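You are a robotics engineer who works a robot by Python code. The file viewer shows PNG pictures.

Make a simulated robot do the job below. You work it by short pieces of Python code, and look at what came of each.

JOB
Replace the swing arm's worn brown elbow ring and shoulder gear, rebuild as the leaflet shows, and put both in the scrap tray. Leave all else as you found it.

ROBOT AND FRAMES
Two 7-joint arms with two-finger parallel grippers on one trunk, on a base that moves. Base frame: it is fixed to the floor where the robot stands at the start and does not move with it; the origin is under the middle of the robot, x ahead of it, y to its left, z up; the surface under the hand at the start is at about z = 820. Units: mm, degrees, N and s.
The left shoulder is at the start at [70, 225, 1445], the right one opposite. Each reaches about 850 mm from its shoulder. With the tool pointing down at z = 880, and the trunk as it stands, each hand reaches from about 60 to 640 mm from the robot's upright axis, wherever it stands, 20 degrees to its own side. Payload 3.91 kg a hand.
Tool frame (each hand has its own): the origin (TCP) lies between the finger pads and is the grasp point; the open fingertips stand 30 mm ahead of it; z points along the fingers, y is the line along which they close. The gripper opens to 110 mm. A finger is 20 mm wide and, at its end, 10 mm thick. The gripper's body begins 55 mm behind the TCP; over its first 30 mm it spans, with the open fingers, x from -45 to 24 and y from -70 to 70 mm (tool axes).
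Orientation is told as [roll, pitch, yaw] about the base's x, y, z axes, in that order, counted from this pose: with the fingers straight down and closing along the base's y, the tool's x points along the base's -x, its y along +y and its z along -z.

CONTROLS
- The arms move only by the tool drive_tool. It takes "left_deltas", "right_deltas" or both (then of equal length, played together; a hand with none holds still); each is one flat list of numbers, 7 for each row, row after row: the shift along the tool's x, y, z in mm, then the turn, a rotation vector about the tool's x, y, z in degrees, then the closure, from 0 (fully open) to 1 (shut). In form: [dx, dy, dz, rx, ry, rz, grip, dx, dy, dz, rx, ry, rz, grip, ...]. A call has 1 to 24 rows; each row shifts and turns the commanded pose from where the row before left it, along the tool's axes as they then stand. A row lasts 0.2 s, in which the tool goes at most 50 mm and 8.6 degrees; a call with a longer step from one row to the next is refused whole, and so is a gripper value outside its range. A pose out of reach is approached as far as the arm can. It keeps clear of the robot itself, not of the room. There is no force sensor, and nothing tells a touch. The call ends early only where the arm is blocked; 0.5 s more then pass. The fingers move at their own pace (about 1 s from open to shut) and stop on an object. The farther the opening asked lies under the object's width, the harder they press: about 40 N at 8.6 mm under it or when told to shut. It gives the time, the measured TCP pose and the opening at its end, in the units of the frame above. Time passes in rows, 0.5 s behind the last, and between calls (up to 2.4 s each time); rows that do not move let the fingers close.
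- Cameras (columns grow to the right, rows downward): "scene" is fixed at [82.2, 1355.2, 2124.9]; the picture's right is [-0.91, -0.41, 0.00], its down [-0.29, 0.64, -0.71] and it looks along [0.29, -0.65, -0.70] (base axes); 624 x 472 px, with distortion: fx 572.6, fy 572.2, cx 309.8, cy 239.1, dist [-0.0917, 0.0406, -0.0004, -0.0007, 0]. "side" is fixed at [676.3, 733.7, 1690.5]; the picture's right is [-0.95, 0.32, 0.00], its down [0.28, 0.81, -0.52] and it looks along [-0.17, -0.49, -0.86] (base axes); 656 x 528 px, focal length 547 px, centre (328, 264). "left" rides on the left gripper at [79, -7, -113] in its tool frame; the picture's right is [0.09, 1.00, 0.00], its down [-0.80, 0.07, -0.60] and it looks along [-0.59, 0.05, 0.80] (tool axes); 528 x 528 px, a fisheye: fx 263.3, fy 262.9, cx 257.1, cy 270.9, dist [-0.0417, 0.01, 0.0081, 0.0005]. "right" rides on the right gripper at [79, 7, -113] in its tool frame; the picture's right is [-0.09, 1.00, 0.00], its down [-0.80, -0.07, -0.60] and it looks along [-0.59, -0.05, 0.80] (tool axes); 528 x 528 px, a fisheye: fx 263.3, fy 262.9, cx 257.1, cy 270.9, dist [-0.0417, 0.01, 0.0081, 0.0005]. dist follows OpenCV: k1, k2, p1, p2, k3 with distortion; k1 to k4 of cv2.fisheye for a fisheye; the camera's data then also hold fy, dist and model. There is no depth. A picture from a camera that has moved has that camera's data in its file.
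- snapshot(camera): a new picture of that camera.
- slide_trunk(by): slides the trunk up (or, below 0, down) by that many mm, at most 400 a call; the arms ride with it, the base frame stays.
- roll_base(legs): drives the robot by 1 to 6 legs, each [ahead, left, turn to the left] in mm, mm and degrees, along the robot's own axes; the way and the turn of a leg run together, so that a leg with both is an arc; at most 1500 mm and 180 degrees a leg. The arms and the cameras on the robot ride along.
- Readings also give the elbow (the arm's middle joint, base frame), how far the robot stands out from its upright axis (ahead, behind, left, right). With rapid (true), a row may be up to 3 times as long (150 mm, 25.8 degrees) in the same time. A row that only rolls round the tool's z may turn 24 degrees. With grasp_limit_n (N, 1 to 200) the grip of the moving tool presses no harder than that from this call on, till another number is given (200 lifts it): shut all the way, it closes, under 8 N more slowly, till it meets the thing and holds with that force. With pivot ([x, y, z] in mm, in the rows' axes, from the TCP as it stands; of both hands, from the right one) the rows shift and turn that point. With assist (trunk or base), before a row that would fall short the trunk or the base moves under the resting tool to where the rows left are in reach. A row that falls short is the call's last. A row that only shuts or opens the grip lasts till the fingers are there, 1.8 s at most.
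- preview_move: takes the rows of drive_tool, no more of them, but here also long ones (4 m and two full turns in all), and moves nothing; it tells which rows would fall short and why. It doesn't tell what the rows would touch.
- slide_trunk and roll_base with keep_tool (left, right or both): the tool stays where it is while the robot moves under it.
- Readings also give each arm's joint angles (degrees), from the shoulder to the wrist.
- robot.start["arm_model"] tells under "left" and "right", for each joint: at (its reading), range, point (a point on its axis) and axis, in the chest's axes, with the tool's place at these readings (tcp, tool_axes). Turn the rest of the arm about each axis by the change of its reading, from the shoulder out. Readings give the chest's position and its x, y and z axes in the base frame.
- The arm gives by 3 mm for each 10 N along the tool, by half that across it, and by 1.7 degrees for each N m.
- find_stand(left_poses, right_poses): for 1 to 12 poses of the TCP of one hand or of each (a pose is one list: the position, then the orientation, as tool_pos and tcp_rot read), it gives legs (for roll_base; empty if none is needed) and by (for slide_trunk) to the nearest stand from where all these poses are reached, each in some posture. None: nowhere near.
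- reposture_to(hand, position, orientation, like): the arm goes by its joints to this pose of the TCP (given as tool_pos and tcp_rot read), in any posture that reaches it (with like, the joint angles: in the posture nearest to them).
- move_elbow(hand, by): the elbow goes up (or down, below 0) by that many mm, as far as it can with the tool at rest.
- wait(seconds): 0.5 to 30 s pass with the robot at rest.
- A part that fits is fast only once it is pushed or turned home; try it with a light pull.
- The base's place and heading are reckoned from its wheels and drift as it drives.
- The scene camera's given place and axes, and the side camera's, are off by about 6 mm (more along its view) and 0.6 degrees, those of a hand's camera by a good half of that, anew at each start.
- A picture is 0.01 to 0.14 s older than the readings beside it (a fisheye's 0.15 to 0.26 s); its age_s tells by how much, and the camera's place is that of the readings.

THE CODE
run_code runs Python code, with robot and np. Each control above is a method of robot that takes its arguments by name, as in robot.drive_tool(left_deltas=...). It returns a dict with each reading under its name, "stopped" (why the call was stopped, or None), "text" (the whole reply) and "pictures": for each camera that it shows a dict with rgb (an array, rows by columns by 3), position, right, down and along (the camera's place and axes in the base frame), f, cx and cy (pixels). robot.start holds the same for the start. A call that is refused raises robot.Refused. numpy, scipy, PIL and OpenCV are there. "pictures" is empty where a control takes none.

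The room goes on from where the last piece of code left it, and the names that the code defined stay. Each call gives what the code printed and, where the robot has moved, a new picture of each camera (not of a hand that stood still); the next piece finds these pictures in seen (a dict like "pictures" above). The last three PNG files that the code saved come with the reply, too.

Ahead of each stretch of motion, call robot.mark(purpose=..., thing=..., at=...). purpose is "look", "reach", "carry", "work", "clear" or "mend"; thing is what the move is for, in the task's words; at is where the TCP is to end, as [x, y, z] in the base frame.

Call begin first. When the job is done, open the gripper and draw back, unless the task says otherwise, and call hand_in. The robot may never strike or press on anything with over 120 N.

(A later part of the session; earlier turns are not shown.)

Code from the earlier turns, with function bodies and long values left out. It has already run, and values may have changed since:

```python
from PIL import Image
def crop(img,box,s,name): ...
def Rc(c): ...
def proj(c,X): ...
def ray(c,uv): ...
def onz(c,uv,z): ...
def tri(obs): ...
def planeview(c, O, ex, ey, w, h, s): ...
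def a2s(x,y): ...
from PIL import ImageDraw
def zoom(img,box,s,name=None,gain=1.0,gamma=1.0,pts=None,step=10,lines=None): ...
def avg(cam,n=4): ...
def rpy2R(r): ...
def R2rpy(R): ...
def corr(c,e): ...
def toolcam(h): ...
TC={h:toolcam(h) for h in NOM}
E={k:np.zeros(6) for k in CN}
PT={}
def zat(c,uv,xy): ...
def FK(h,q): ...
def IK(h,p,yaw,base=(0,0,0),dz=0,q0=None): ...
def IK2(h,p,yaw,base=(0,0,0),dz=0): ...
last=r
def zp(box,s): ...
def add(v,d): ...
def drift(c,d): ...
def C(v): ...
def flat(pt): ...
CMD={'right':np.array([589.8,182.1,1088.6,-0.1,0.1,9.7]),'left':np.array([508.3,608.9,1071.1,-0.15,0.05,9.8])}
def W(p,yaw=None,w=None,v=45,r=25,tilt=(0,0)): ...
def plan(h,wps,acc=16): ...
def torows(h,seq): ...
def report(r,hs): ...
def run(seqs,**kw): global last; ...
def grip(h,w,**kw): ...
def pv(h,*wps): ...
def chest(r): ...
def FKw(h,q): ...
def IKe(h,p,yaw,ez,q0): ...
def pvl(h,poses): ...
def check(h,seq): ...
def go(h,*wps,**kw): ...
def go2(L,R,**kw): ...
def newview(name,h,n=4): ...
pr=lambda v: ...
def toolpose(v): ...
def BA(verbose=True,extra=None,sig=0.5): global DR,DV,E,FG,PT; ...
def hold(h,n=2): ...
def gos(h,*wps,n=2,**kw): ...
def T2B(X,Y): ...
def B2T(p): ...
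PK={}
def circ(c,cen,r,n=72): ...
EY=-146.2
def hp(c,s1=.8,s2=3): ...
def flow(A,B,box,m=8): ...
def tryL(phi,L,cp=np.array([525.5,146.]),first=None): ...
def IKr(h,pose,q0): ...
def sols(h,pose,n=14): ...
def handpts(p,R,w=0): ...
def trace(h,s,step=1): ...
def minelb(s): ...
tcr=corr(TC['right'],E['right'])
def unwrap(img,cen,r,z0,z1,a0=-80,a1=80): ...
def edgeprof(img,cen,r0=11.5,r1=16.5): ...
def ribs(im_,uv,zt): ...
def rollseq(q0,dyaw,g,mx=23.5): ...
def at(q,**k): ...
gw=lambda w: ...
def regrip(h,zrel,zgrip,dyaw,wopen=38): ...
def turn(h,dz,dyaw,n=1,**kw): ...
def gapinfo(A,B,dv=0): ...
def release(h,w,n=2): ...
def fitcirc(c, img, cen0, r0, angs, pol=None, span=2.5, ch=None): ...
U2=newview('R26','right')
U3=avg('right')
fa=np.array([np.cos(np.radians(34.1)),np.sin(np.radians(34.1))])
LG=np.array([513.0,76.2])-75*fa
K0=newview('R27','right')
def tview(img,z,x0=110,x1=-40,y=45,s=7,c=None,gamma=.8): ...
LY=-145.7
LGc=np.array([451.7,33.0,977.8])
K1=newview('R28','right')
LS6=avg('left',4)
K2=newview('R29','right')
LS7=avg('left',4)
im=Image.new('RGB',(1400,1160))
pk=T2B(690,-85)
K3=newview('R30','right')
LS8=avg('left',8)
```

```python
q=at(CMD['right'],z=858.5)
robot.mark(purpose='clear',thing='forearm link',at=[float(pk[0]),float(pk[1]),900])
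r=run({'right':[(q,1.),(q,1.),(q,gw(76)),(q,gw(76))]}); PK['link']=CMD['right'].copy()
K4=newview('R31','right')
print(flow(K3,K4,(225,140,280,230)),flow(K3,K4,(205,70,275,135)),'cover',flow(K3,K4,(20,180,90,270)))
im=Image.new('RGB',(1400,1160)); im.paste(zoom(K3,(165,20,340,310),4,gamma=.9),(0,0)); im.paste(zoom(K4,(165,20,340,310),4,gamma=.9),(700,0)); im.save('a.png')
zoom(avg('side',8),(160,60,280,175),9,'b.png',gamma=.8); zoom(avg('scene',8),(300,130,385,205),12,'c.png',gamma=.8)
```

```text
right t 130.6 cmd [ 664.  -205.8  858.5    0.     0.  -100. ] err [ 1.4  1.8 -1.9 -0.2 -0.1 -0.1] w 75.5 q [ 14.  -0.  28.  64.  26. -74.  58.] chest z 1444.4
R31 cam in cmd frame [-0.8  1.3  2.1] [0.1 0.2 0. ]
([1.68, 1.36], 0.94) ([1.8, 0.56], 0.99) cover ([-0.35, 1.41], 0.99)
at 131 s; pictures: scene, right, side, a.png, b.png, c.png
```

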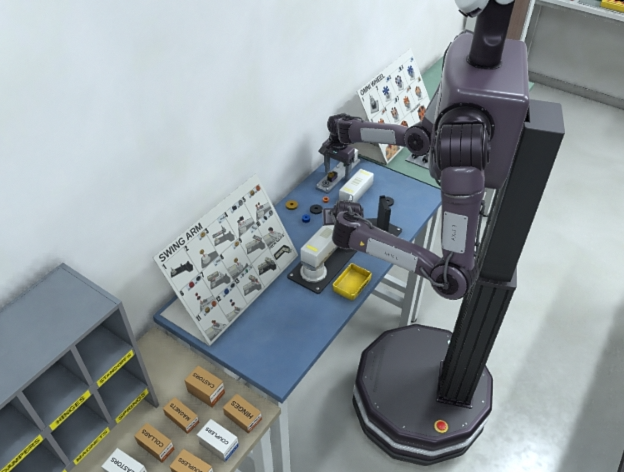

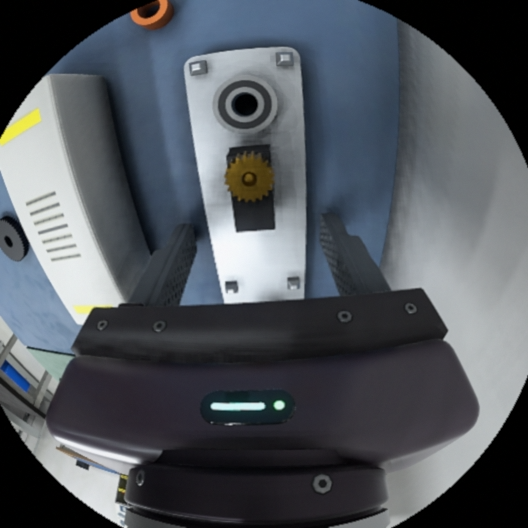

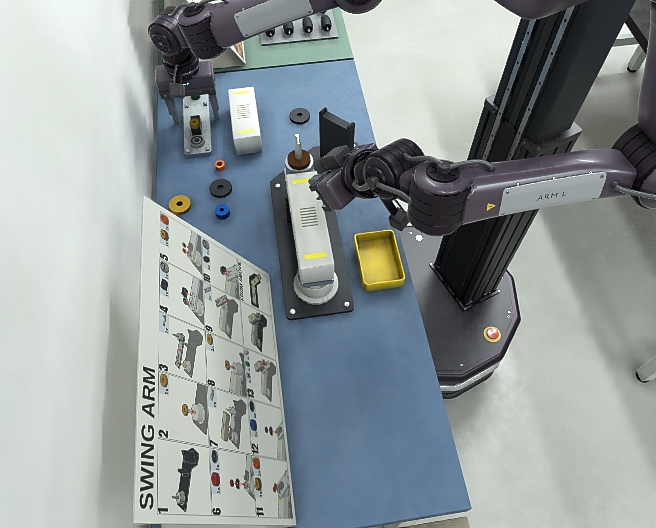

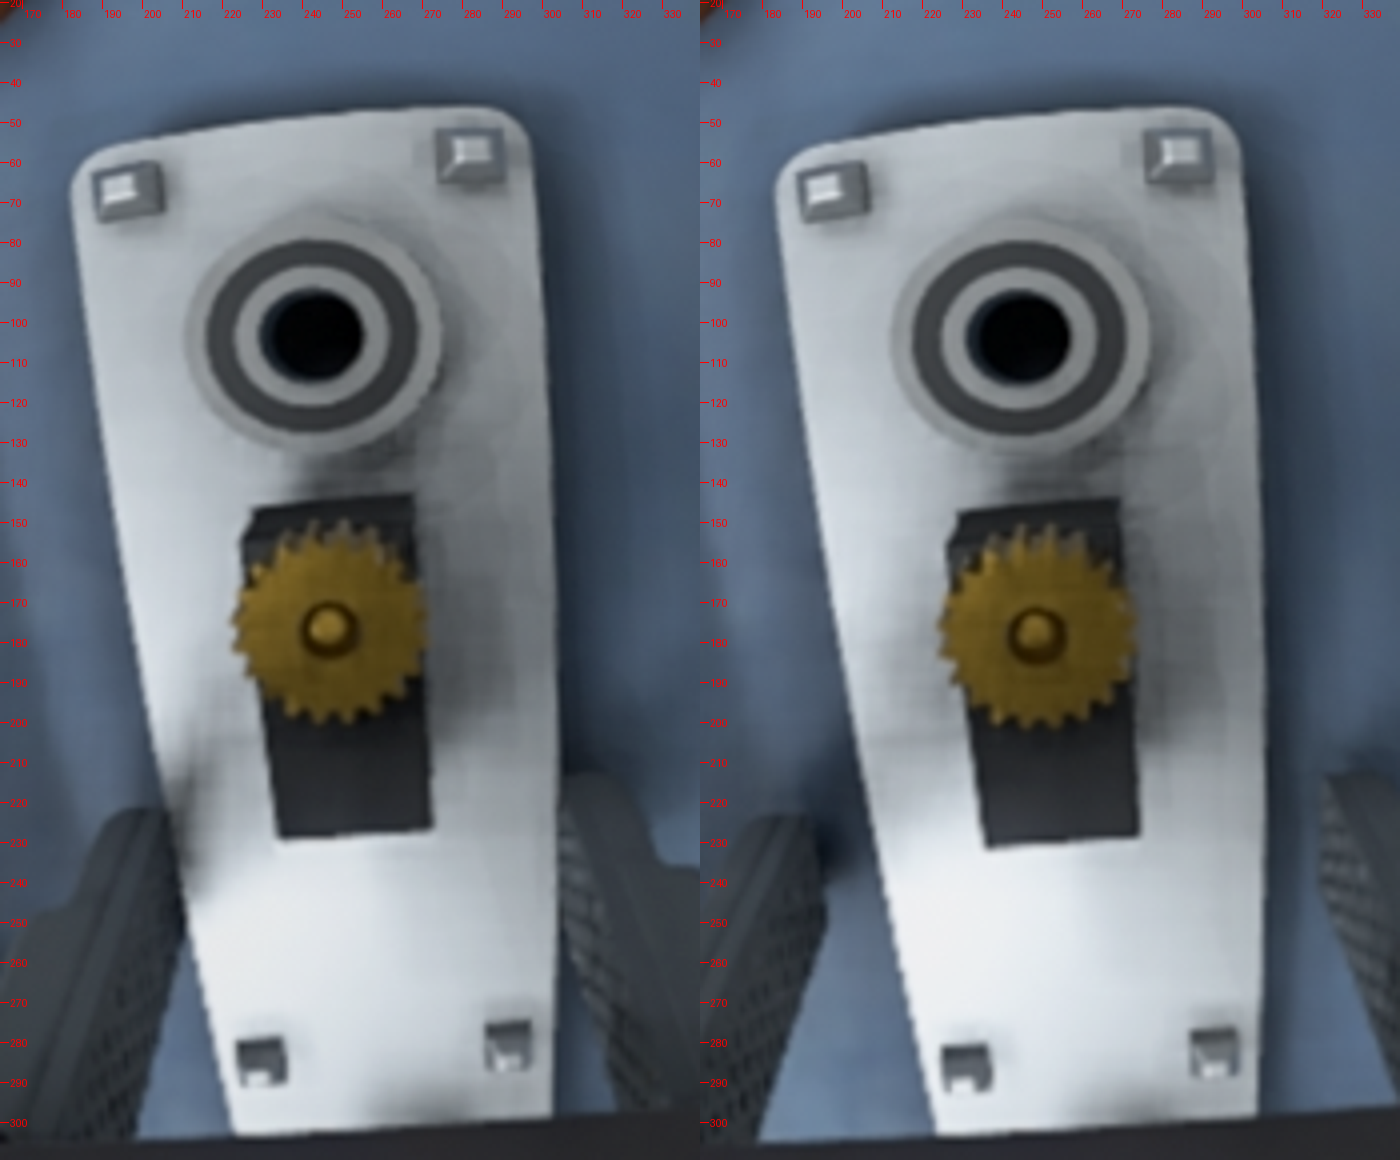

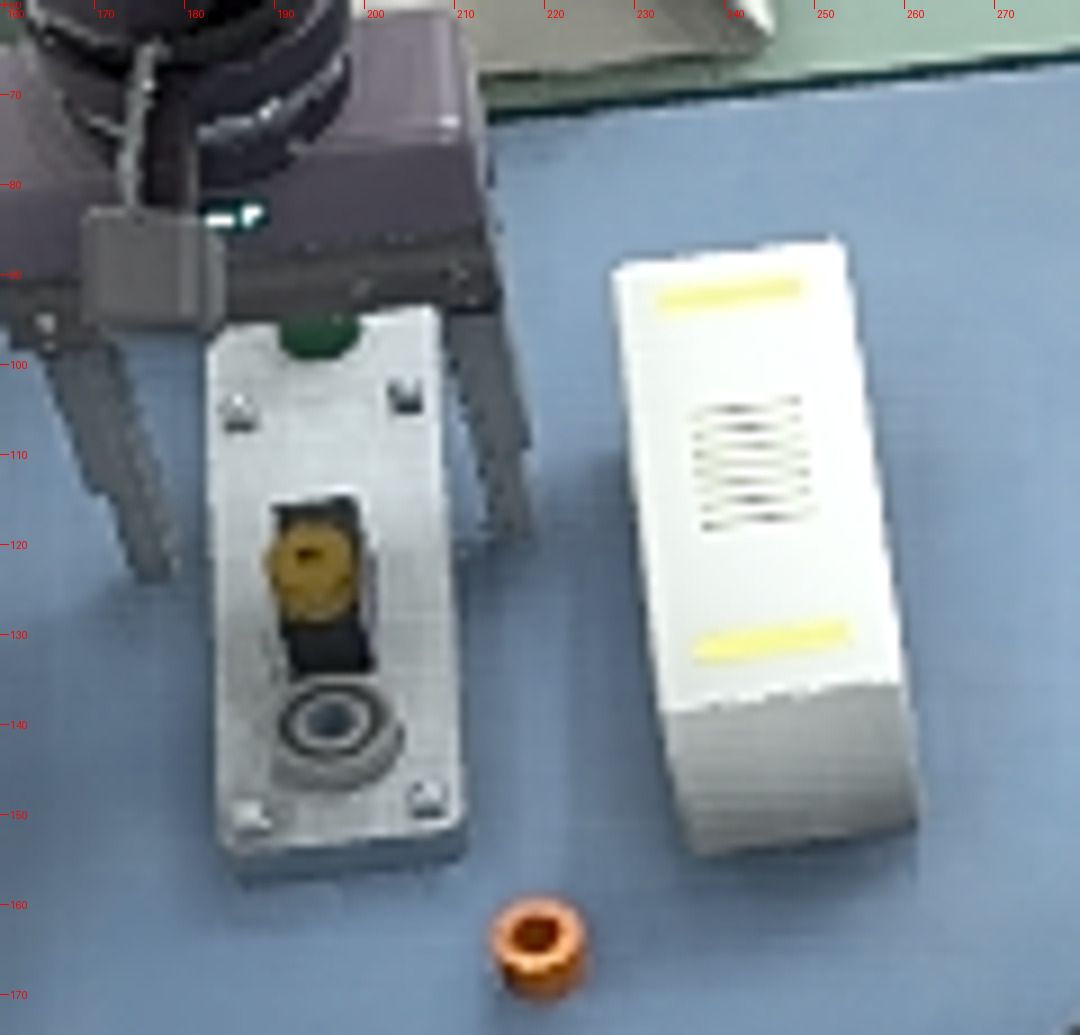

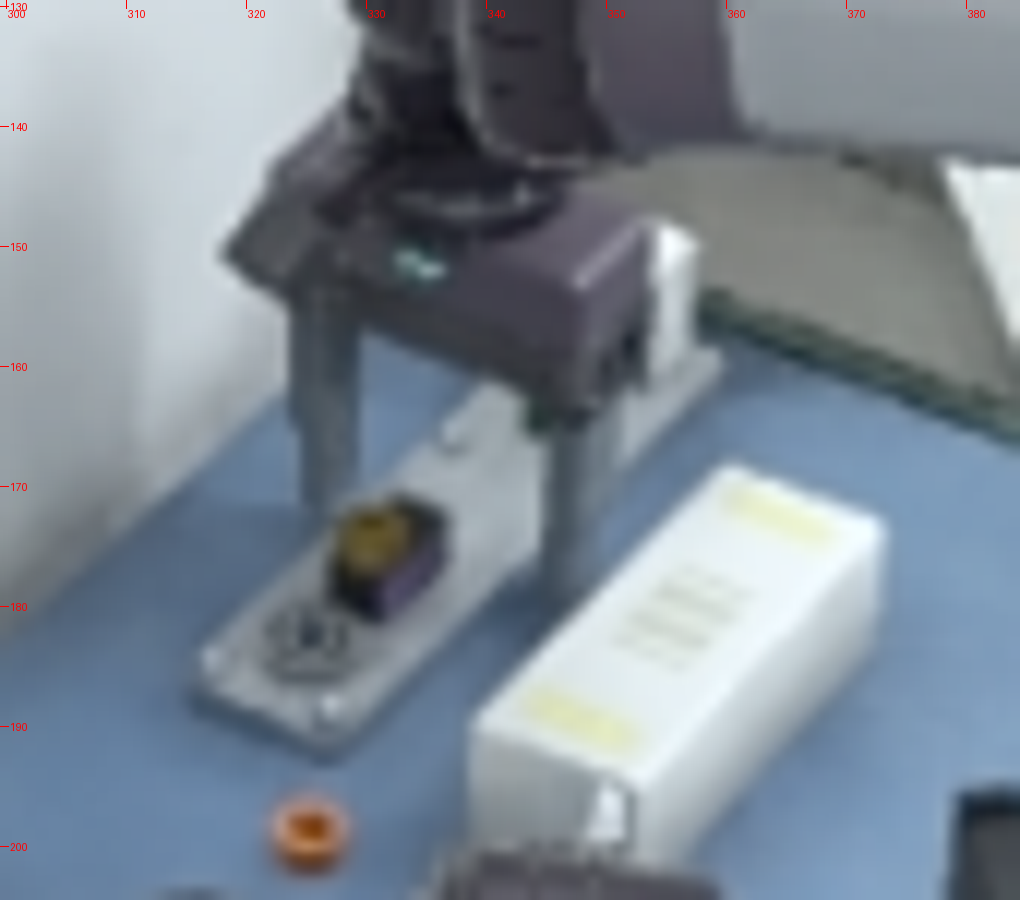

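```python
UCc=np.array([535.8,203.5]); UY=-100.6
for rl in (0,12,22):
    wl=[W([520,200,1005],-80,w=80,tilt=(rl,-22),r=40,v=36),W([UCc[0],UCc[1],985],UY,v=36)]
    s=plan('left',wl)
    try: check('left',s+[(at(s[-1][0],z=928),0.3),(at(s[-1][0],z=995),0.3),(np.array([562,468,995,0,0,UY]),.3),(np.array([562,468,857,0,0,UY]),.3)]); print(rl,'ok')
    except RuntimeError as e: print(rl,str(e)[:170])
    q=last['left_joint angles']; m=[]
    for p_,g in s:
        e,q=IKr('left',p_,q); m.append(q[1])
    print(len(s),np.round(m),q.round())
print(pvl('right',[(664,-206,1030,-100),(513,76,1040,-100),(513,76,968,-100),(513,76,1045,-100),(428,262,1000,-100),(428,262,870,-100),(428,262,1000,-100),(548,276,990,-100),(548,276,943,-100)]))
```

```text
0 ok
12 [17. 17. 17. 16. 17. 21. 23. 23. 22. 20. 18. 17.] [ 53.  17. -81.  86. -84. -34.  43.]
12 ok
12 [17. 17. 17. 17. 17. 16. 13. 19. 22. 20. 18. 17.] [ 53.  17. -81.  86. -84. -34.  43.]
22 ok
14 [ 17.  17.  17.  18.  20.  22.  23.  18.  10.   1. -10. -15. -16. -17.] [   4.  -17.   -7.   86.  -81. -106.  -21.]
right hand would fall short: row 5, 6, 7, 8, 9 (row 5: the arm would meet the other arm; short by 100.0 mm and 0.0 degrees; the last pose is in reach with the trunk moved by -50.0 mm; with assist the robot looks for a place from which the rows are in reach)
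at 131 s; pictures: scene, side
```

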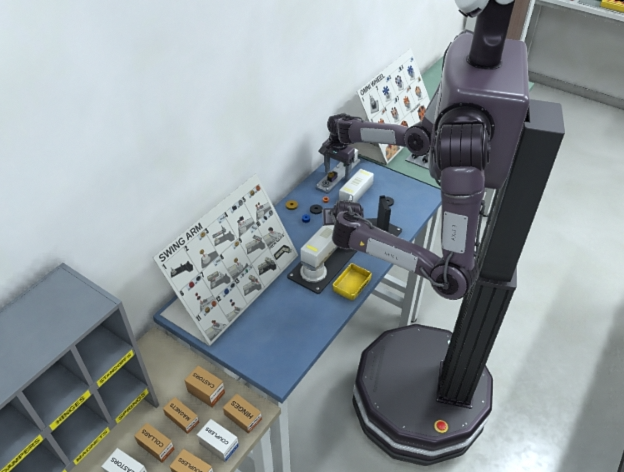

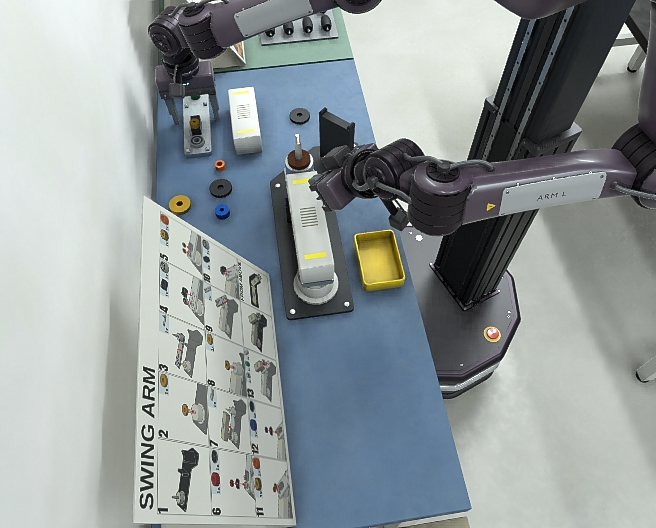

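```python
for rl,pt,ym in ((22,-11,-80),(28,-14,-78),(28,-20,-72),(20,-6,-85)):
    wl=[W([520,200,1005],ym,w=80,tilt=(rl,pt),r=40,v=36),W([UCc[0],UCc[1],985],UY,v=36)]
    s=plan('left',wl)
    try: check('left',s+[(at(s[-1][0],z=928),0.3),(at(s[-1][0],z=995),0.3),(np.array([562,468,995,0,0,UY]),.3),(np.array([562,468,857,0,0,UY]),.3)]); print(rl,pt,'ok')
    except RuntimeError as e: print(rl,str(e)[:170])
    q=last['left_joint angles']; m=[]; em=0
    for p_,g in s:
        e,q=IKr('left',p_,q); m.append((int(q[1]),int(q[4]),int(q[5]))); em=max(e,em)
    hh=[handpts(q_[:3],rpy2R(q_[3:]),80) for q_,g in s]
    print(len(s),m,q.round(),round(em,1),'low',min(x[:,2].min() for x in hh).round())
```

```text
22 -11 ok
14 [(16, -59, -37), (16, -58, -42), (16, -57, -48), (17, -56, -53), (18, -53, -59), (19, -48, -63), (22, -43, -67), (22, -43, -70), (15, -54, -75), (4, -64, -82), (-3, -68, -90), (-9, -69, -97), (-12, -69, -101), (-13, -69, -103)] [   3.  -13.  -11.   89.  -69. -103.  -29.] 0.0 low 954.0
28 -14 ok
15 [(16, -58, -37), (16, -56, -41), (17, -52, -47), (18, -47, -52), (21, -39, -57), (24, -30, -60), (29, -20, -63), (30, -16, -66), (24, -28, -70), (14, -40, -75), (5, -48, -82), (-1, -51, -88), (-6, -53, -95), (-8, -53, -99), (-9, -53, -100)] [   1.   -9.  -16.   93.  -54. -101.  -40.] 0.0 low 952.0
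28 -20 ok
15 [(16, -57, -37), (16, -54, -42), (17, -47, -47), (19, -38, -52), (23, -27, -56), (27, -13, -59), (30, -6, -62), (25, -17, -66), (16, -31, -70), (8, -40, -77), (1, -45, -83), (-3, -48, -89), (-6, -49, -95), (-7, -49, -98), (-8, -49, -100)] [   1.   -8.  -17.   93.  -50. -100.  -43.] 0.0 low 952.0
20 -6 ok
14 [(16, -59, -37), (16, -60, -41), (16, -61, -47), (16, -62, -53), (16, -62, -58), (16, -61, -63), (17, -60, -68), (18, -57, -71), (17, -60, -75), (7, -71, -82), (-3, -76, -90), (-10, -76, -98), (-13, -76, -103), (-14, -75, -104)] [   3.  -15.   -9.   88.  -76. -105.  -25.] 0.0 low 955.0
at 131 s; pictures: scene, side
```

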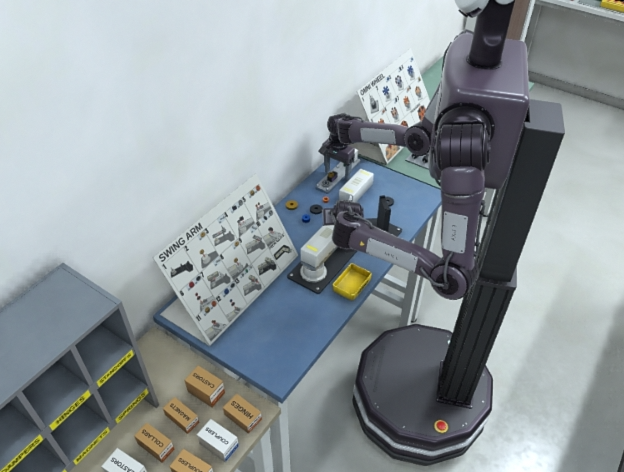

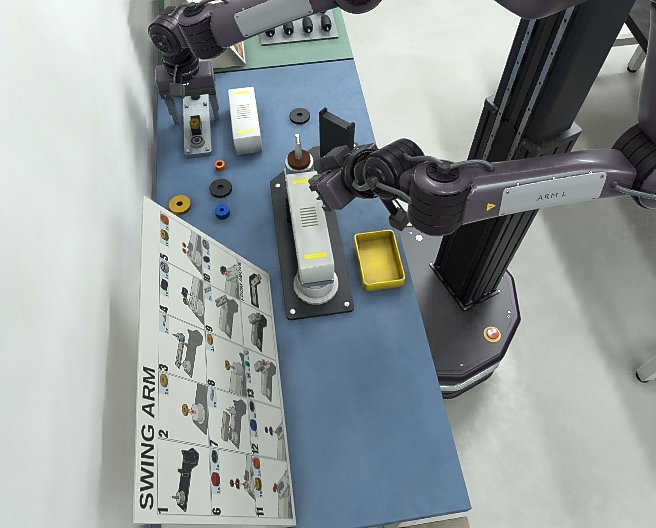

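```python
wl=[W([520,200,1005],-72,w=80,tilt=(28,-20),r=40,v=34),W([UCc[0],UCc[1],985],UY,v=34)]
robot.mark(purpose='reach',thing='upper arm cover',at=[535.8,203.5,929])
r=gos('left',*wl)
V0=newview('L5','left'); tcl=corr(TC['left'],E['left'])
zoom(V0,(170,30,345,310),4.5,'a.png',gamma=.9,pts=proj(C('L5'),[PT[n] for n in PT])); tview(V0,985-940.3,120,-70,s=6,c=tcl).save('b.png')
```

```text
left t 135.2 cmd [ 535.8  203.5  985.     0.     0.  -100.6] err [ 0.3 -0.8  0.1  0.  -0.1  0. ] w 79.7 q [   0.   -9.  -17.   94.  -52. -100.  -41.] chest z 1445.0
L5 cam in cmd frame [-2.  -1.5  1. ] [-0.1 -0.1  0.1]
at 135 s; pictures: scene, left, side, a.png, b.png
```

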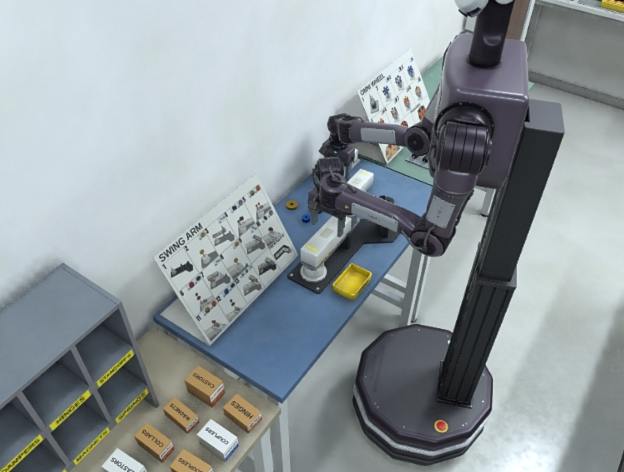

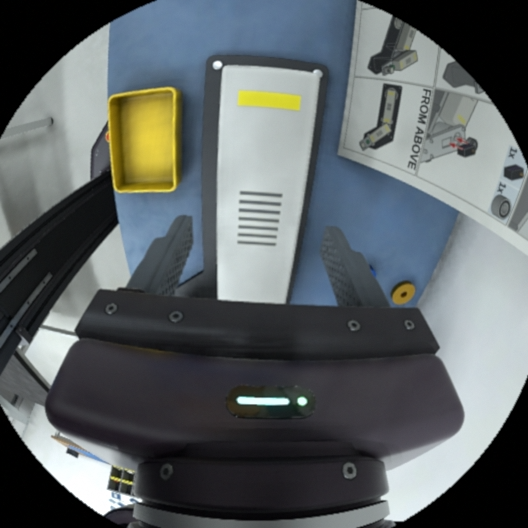

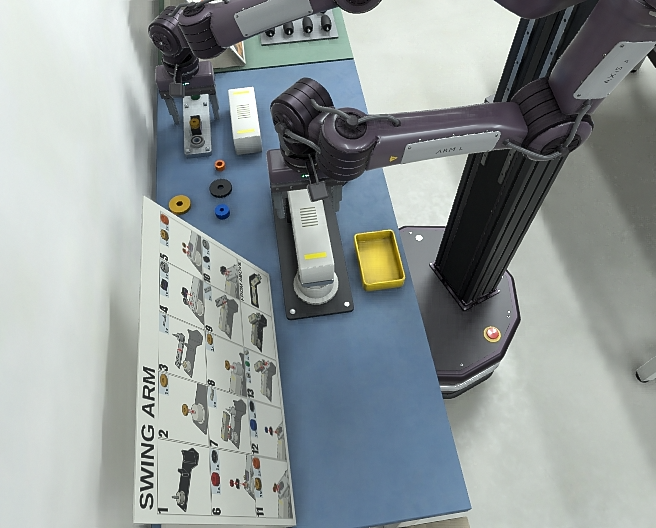

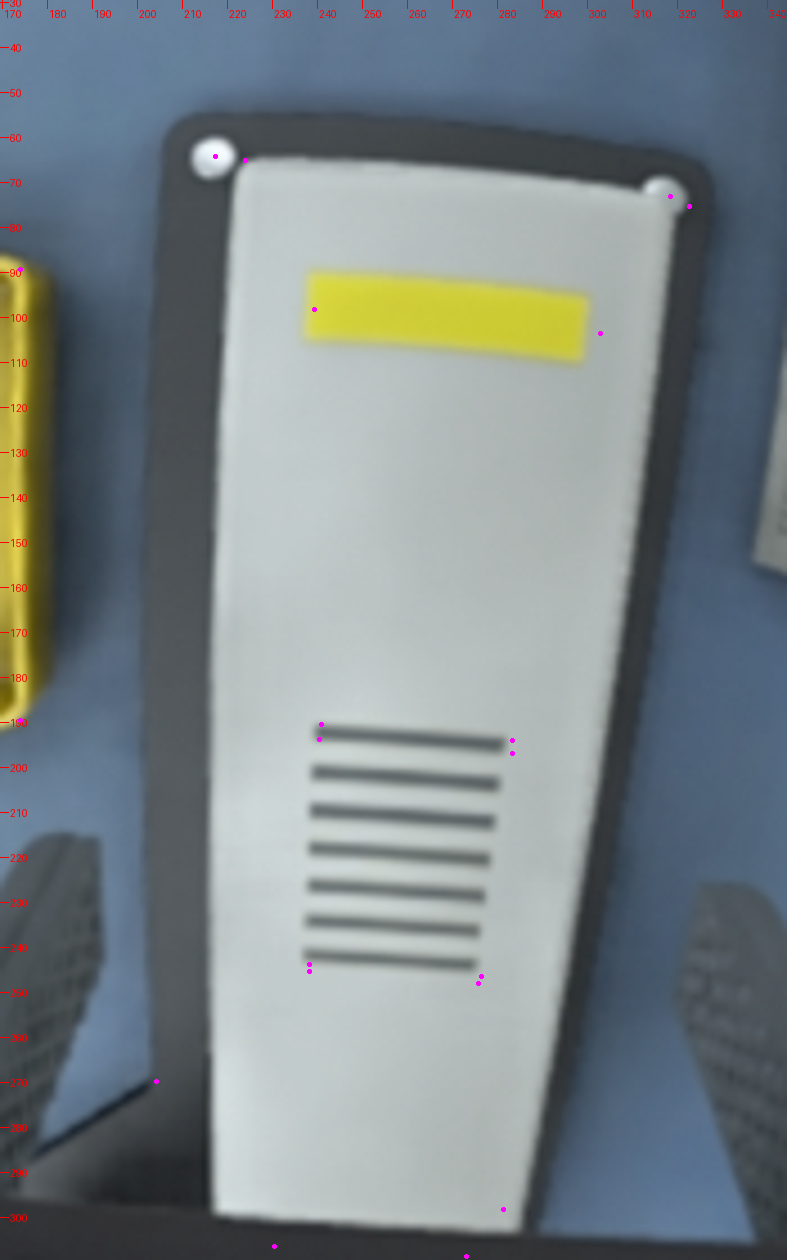

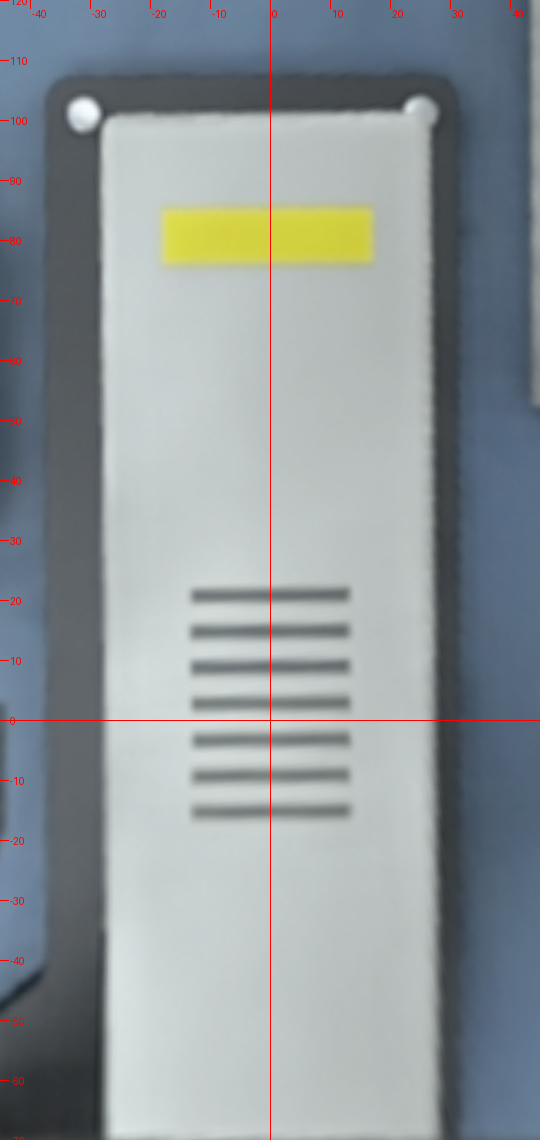

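```python
UY=-100.3; UCV=np.array([536.3,206.2,928.5])
r=go('left',W(UCV,UY,v=22))
r=grip('left',0); V1=newview('L6','left'); SA=avg('side',4)
robot.mark(purpose='carry',thing='upper arm cover',at=[536.3,206.2,995])
r=gos('left',W([None,None,942],v=6),n=1); V2=newview('L7','left'); SB=avg('side',4)
print('slip',flow(V1,V2,(215,70,330,125)))
im=Image.new('RGB',(1400,1160)); im.paste(zoom(SA,(265,160,365,325),7,gamma=.9),(0,0)); im.paste(zoom(SB,(265,160,365,325),7,gamma=.9),(700,0)); im.save('a.png')
```

```text
left t 136.4 cmd [ 536.3  206.2  928.5    0.     0.  -100.3] err [-0.7 -1.5 -0.3 -0.3  0.1  0.4] w 79.7 q [  4.  -1. -24.  85. -49. -89. -36.] chest z 1445.1
left t 137.7 cmd [ 536.3  206.2  928.5    0.     0.  -100.3] err [-0.4 -1.4 -0.3 -0.2  0.2 -0.2] w 55.6 q [  4.  -1. -24.  85. -49. -89. -37.] chest z 1445.1
L6 cam in cmd frame [-0.9 -1.1 -0.3] [-0.2  0.3  0.2]
left t 139.3 cmd [ 536.3  206.2  942.     0.     0.  -100.3] err [-1.4 -1.8  0.5 -0.2 -0.1 -0.2] w 55.6 q [  3.  -3. -22.  87. -50. -92. -37.] chest z 1445.0
L7 cam in cmd frame [-1.1 -1.8 -0.2] [-0.   0.2  0.1]
slip ([4.05, -0.53], 0.69)
at 139 s; pictures: scene, left, side, a.png
```

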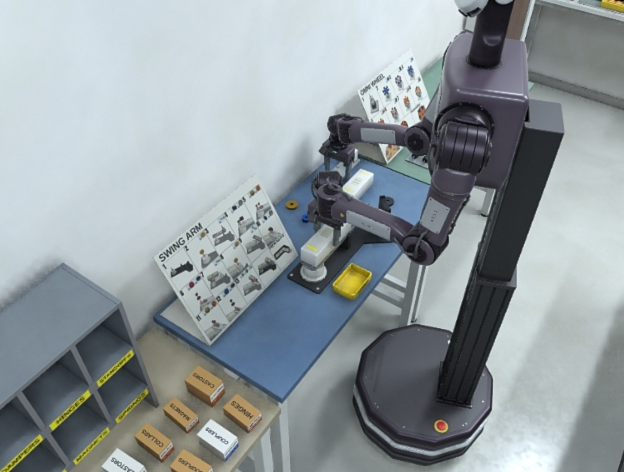

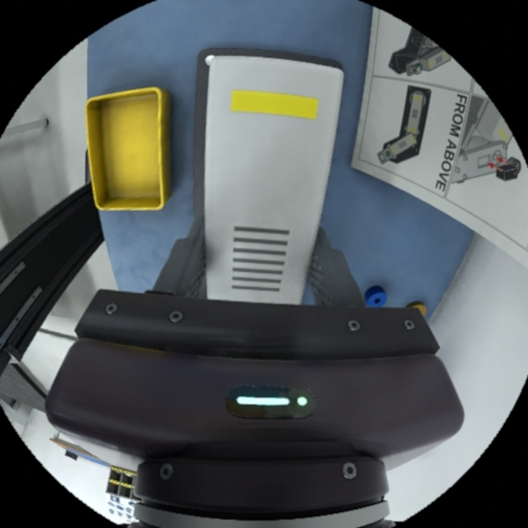

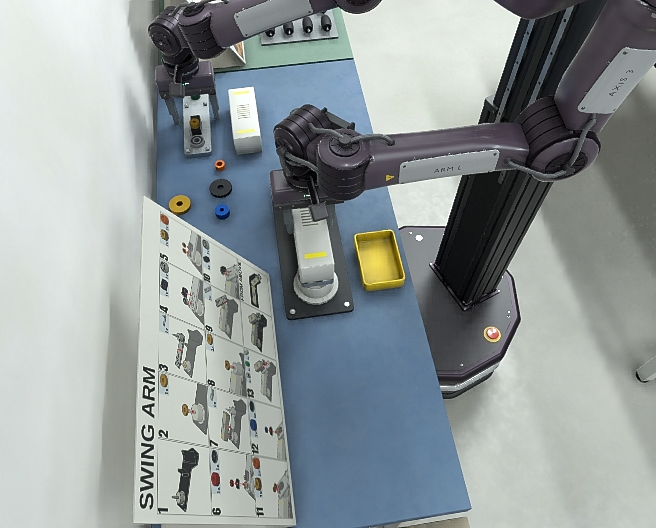

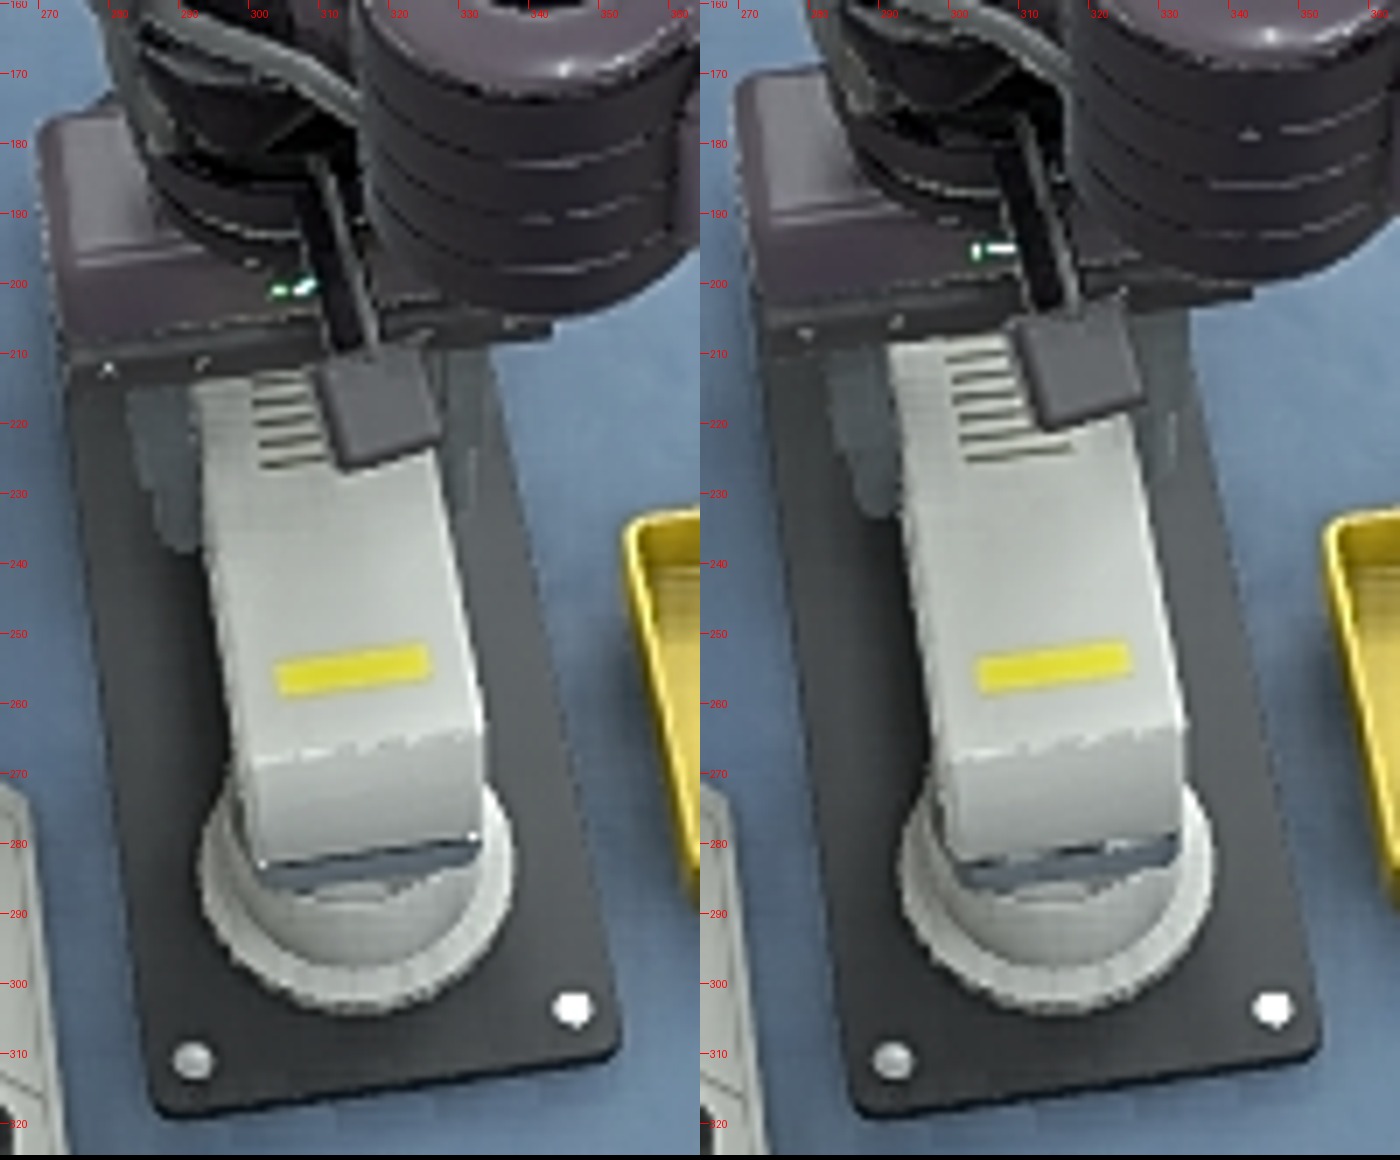

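```python
im=Image.new('RGB',(1600,1160)); im.paste(zoom(V1,(165,20,365,310),4,gamma=.8),(0,0)); im.paste(zoom(V2,(165,20,365,310),4,gamma=.8),(800,0)); im.save('a.png')
RR_=avg('right',4); zoom(avg('scene',8),(285,195,385,295),11,'b.png',gamma=.8)
print(r['text'])
```

```text
t: 139.3
left_tool_pos: [534.9, 204.4, 942.5]
left_tcp_rot: [-0.2, -0.1, -100.5]
left_grip_width: 55.6
left_joint angles: [3.2, -2.7, -22.2, 87.0, -50.5, -91.6, -37.4]
left_elbow: [218.8, 335.0, 1146.0]
right_tool_pos: [665.4, -205.8, 855.1]
right_tcp_rot: [-0.1, -0.1, -100.1]
right_grip_width: 75.5
right_joint angles: [13.8, -0.5, 27.8, 63.7, 26.0, -74.1, 57.7]
right_elbow: [345.7, -85.5, 1155.3]
left joints allow a turn about the tool's z of: [160.0, -270.0]
trunk travel left (down, up): [-940.0, 0.0]
robot x, y, heading: [153.1, 113.6, 9.7]
stands out: [513.0, 265.0, 281.0, 456.0]
chest position: [154.5, 115.4, 1445.0]
chest axes: [[0.9855, 0.1697, -0.0033], [-0.1697, 0.9855, 0.001], [0.0034, -0.0004, 1.0]]
at 139 s; pictures: a.png, b.png
```

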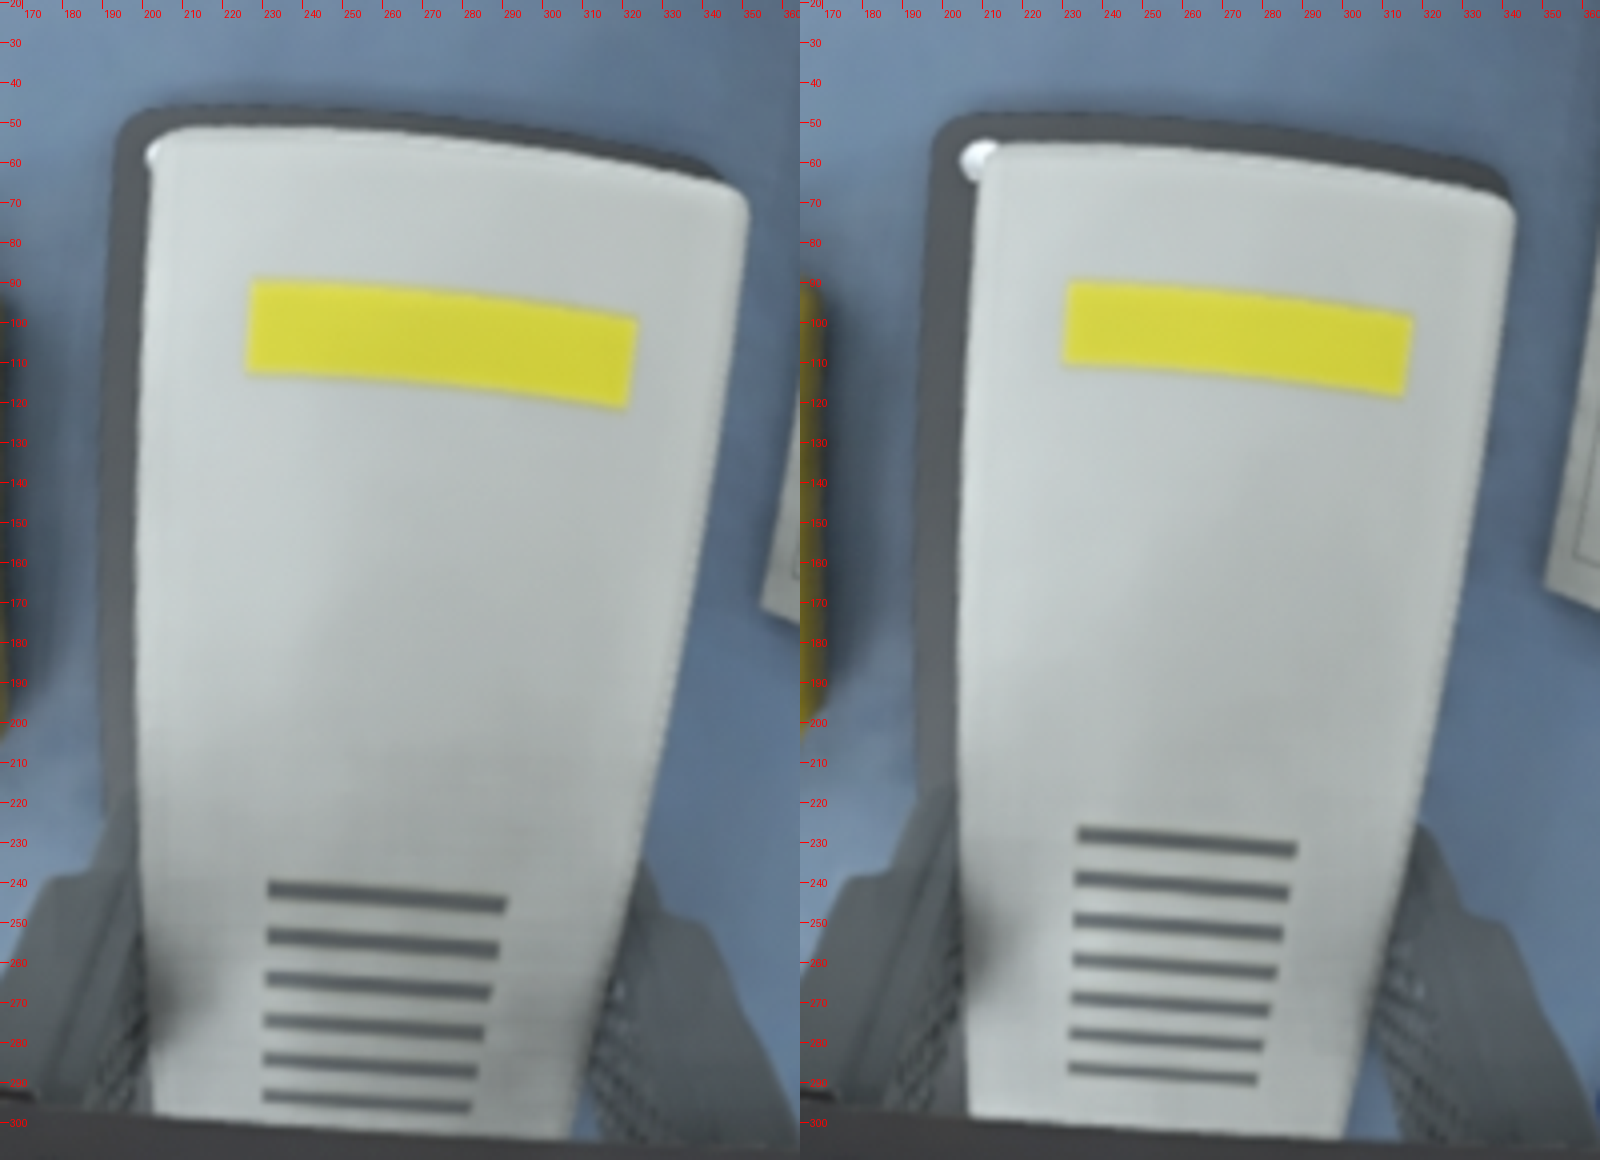

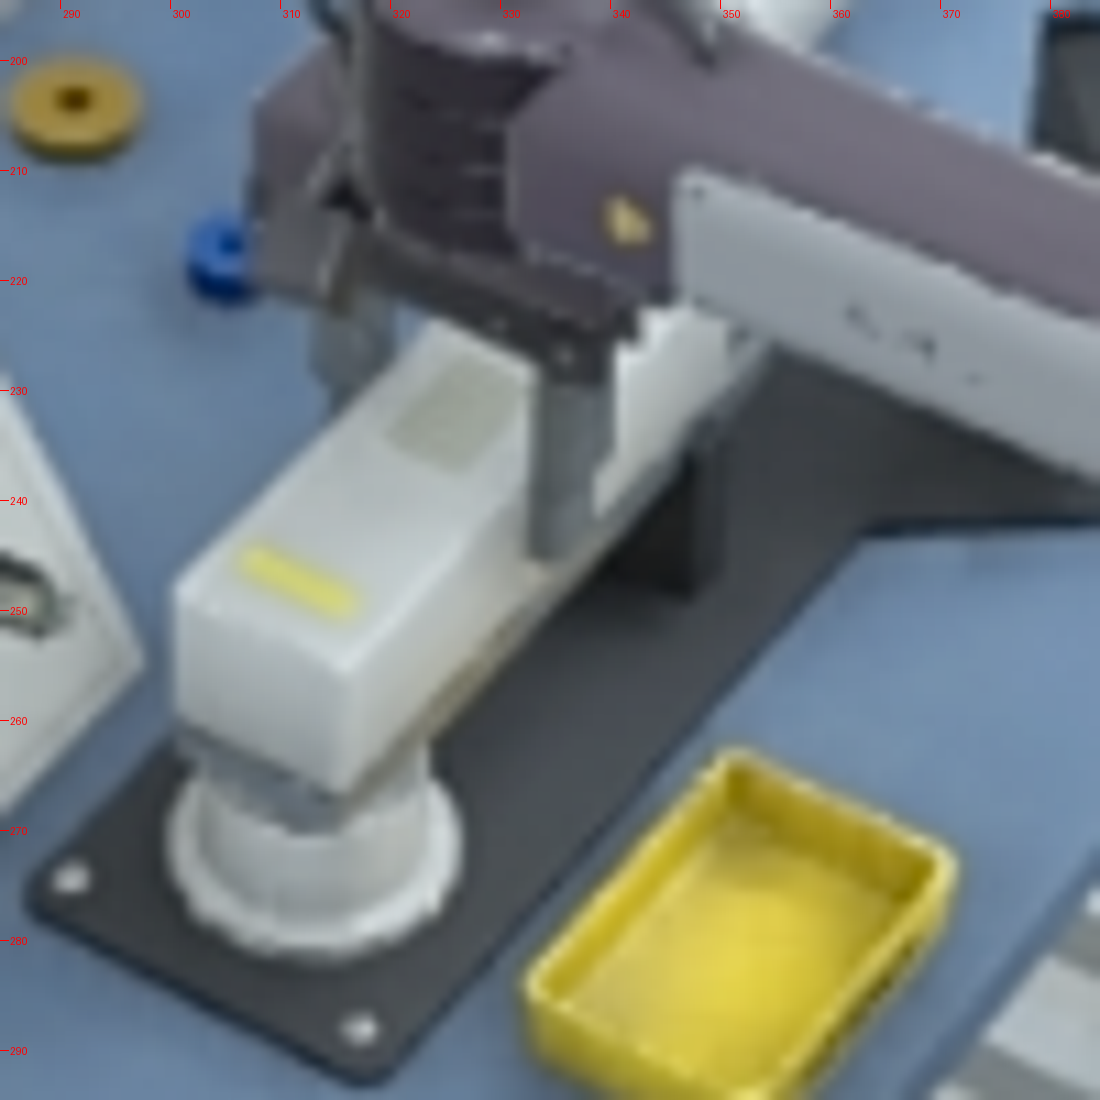

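```python
r=gos('left',W([None,None,953],v=5),n=1); V3=newview('L8','left'); SC_=avg('side',4)
def slipL(A,B): return flow(A,B,(225,218,295,250),10),flow(A,B,(222,82,272,120),10),flow(A,B,(275,85,330,128),10)
print('slip',slipL(V2,V3))
im=Image.new('RGB',(1400,1160)); im.paste(zoom(SB,(265,160,365,325),7,gamma=.9),(0,0)); im.paste(zoom(SC_,(265,160,365,325),7,gamma=.9),(700,0)); im.save('a.png')
```

```text
left t 140.2 cmd [ 536.3  206.2  953.     0.     0.  -100.3] err [-1.  -1.3 -1.3 -0.2 -0.2 -0.2] w 55.6 q [  2.  -4. -20.  89. -51. -94. -38.] chest z 1445.0
L8 cam in cmd frame [-0.9 -0.7  0.3] [0.1 0.3 0.3]
slip (([0.0, 0.0], 1.0), ([0.01, 0.0], 1.0), ([0.01, -0.0], 1.0))
at 140 s; pictures: scene, left, side, a.png
```

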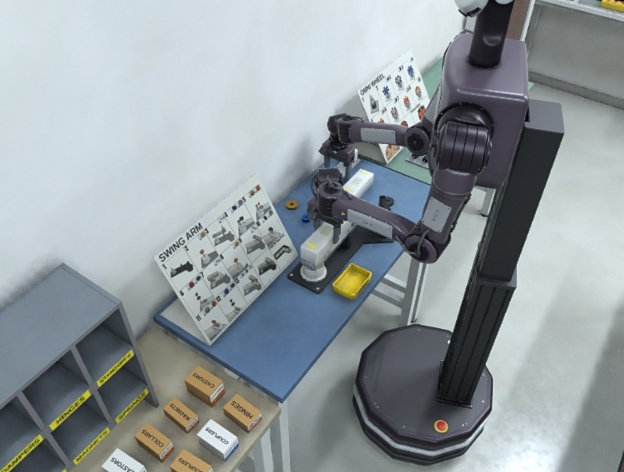

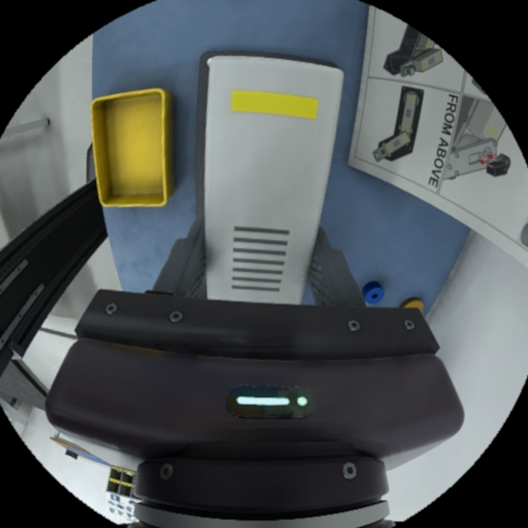

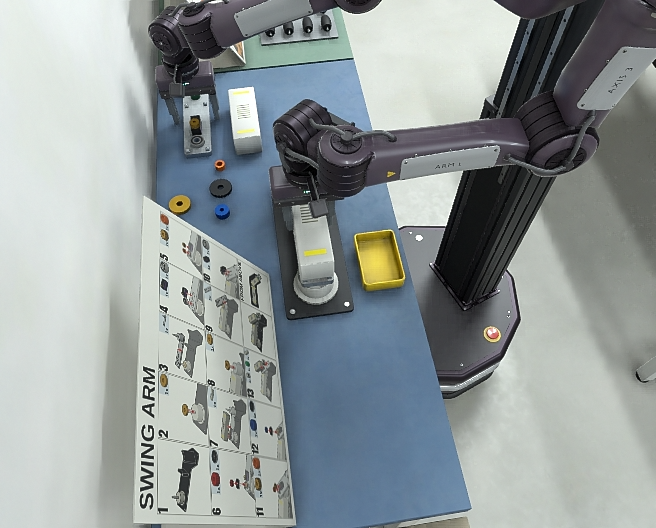

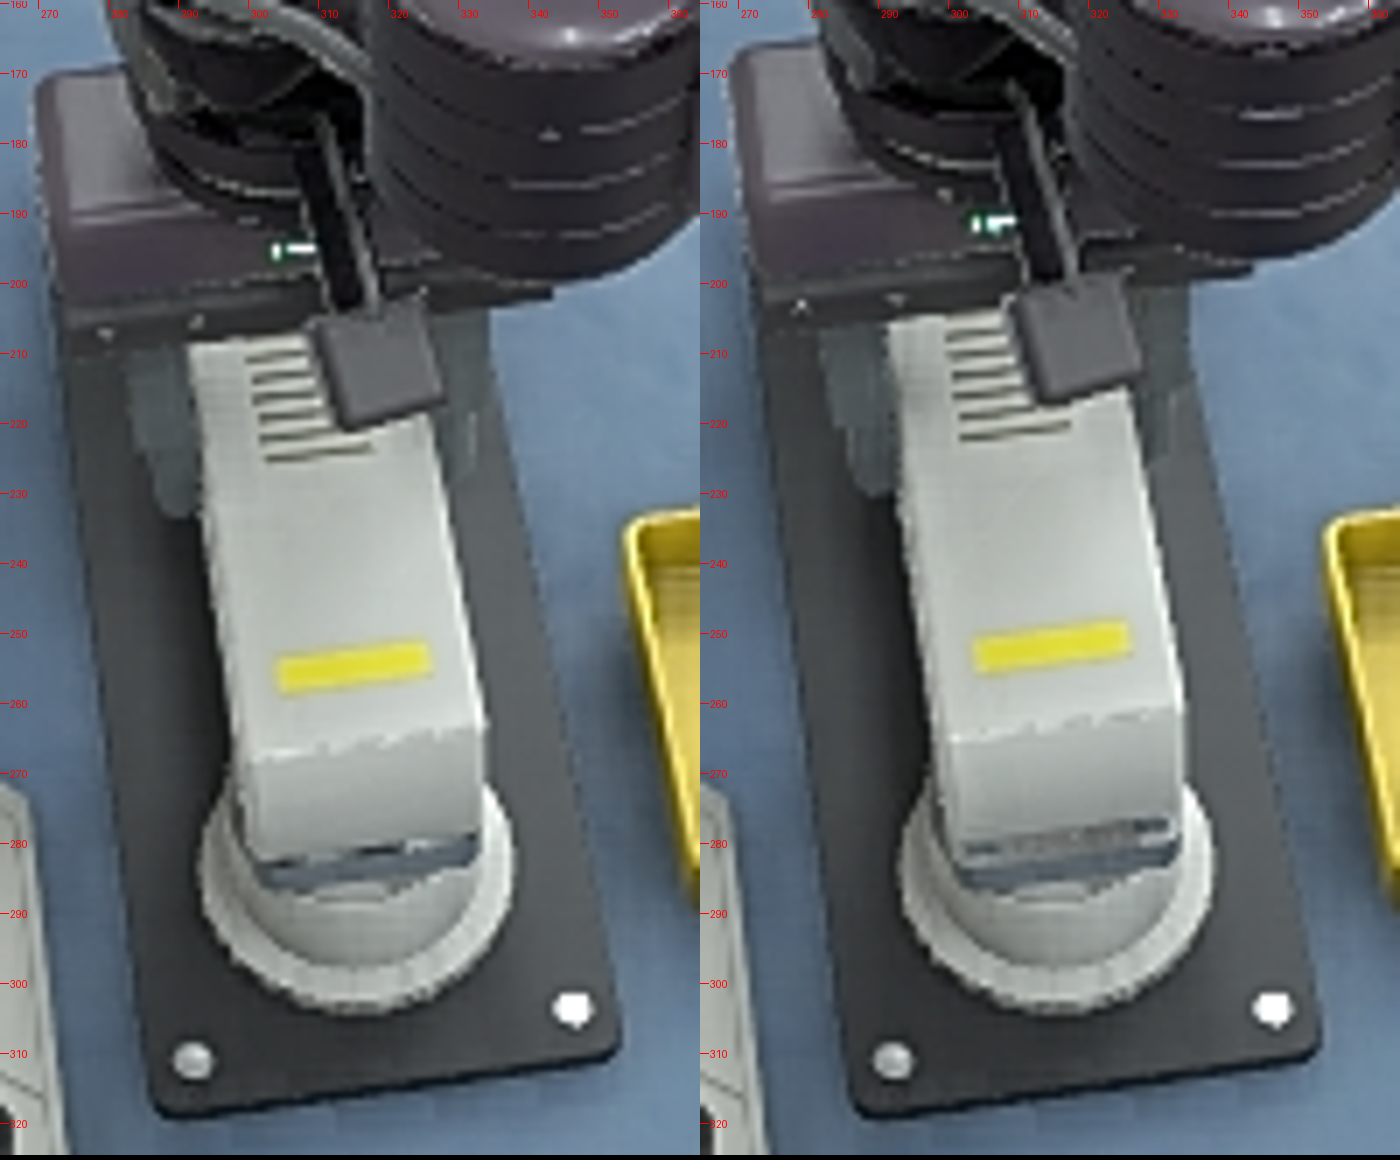

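```python
def covertop(img,tc,z0,uvs):
    # height from the known 26 mm vent length and 36 mm span
    return None
pk=T2B(475,560); print(pk)
robot.mark(purpose='carry',thing='upper arm cover',at=[float(pk[0]),float(pk[1]),871])
r=gos('left',W([None,None,1012],v=22,r=12),W([pk[0],pk[1],1000],r=60),W([pk[0],pk[1],890],r=5),W([pk[0],pk[1],870.5],v=8))
PK['ucover']=CMD['left'].copy(); V4=newview('L9','left'); print('slip',slipL(V3,V4))
S6=avg('side',8); SC6=avg('scene',8)
zoom(S6,(265,125,365,325),6,'a.png',gamma=.8); zoom(SC6,(280,185,385,295),10,'b.png',gamma=.8); tview(V4,0.5,110,-25,s=7,c=tcl).save('c.png')
```

```text
[566.7 467. ]
left t 144.7 cmd [ 566.7  467.   870.5    0.     0.  -100.3] err [-2.  -0.1  0.9  0.   0.1 -0.1] w 55.2 q [  6.   5.   7.  73. -23. -78. -95.] chest z 1444.9
L9 cam in cmd frame [-0.4 -2.2 -1.9] [-0.2  0.1  0.1]
slip (([-0.0, -2.19], 0.99), ([1.09, 0.36], 0.99), ([-0.59, 0.33], 0.99))
at 145 s; pictures: scene, left, side, a.png, b.png, c.png
```

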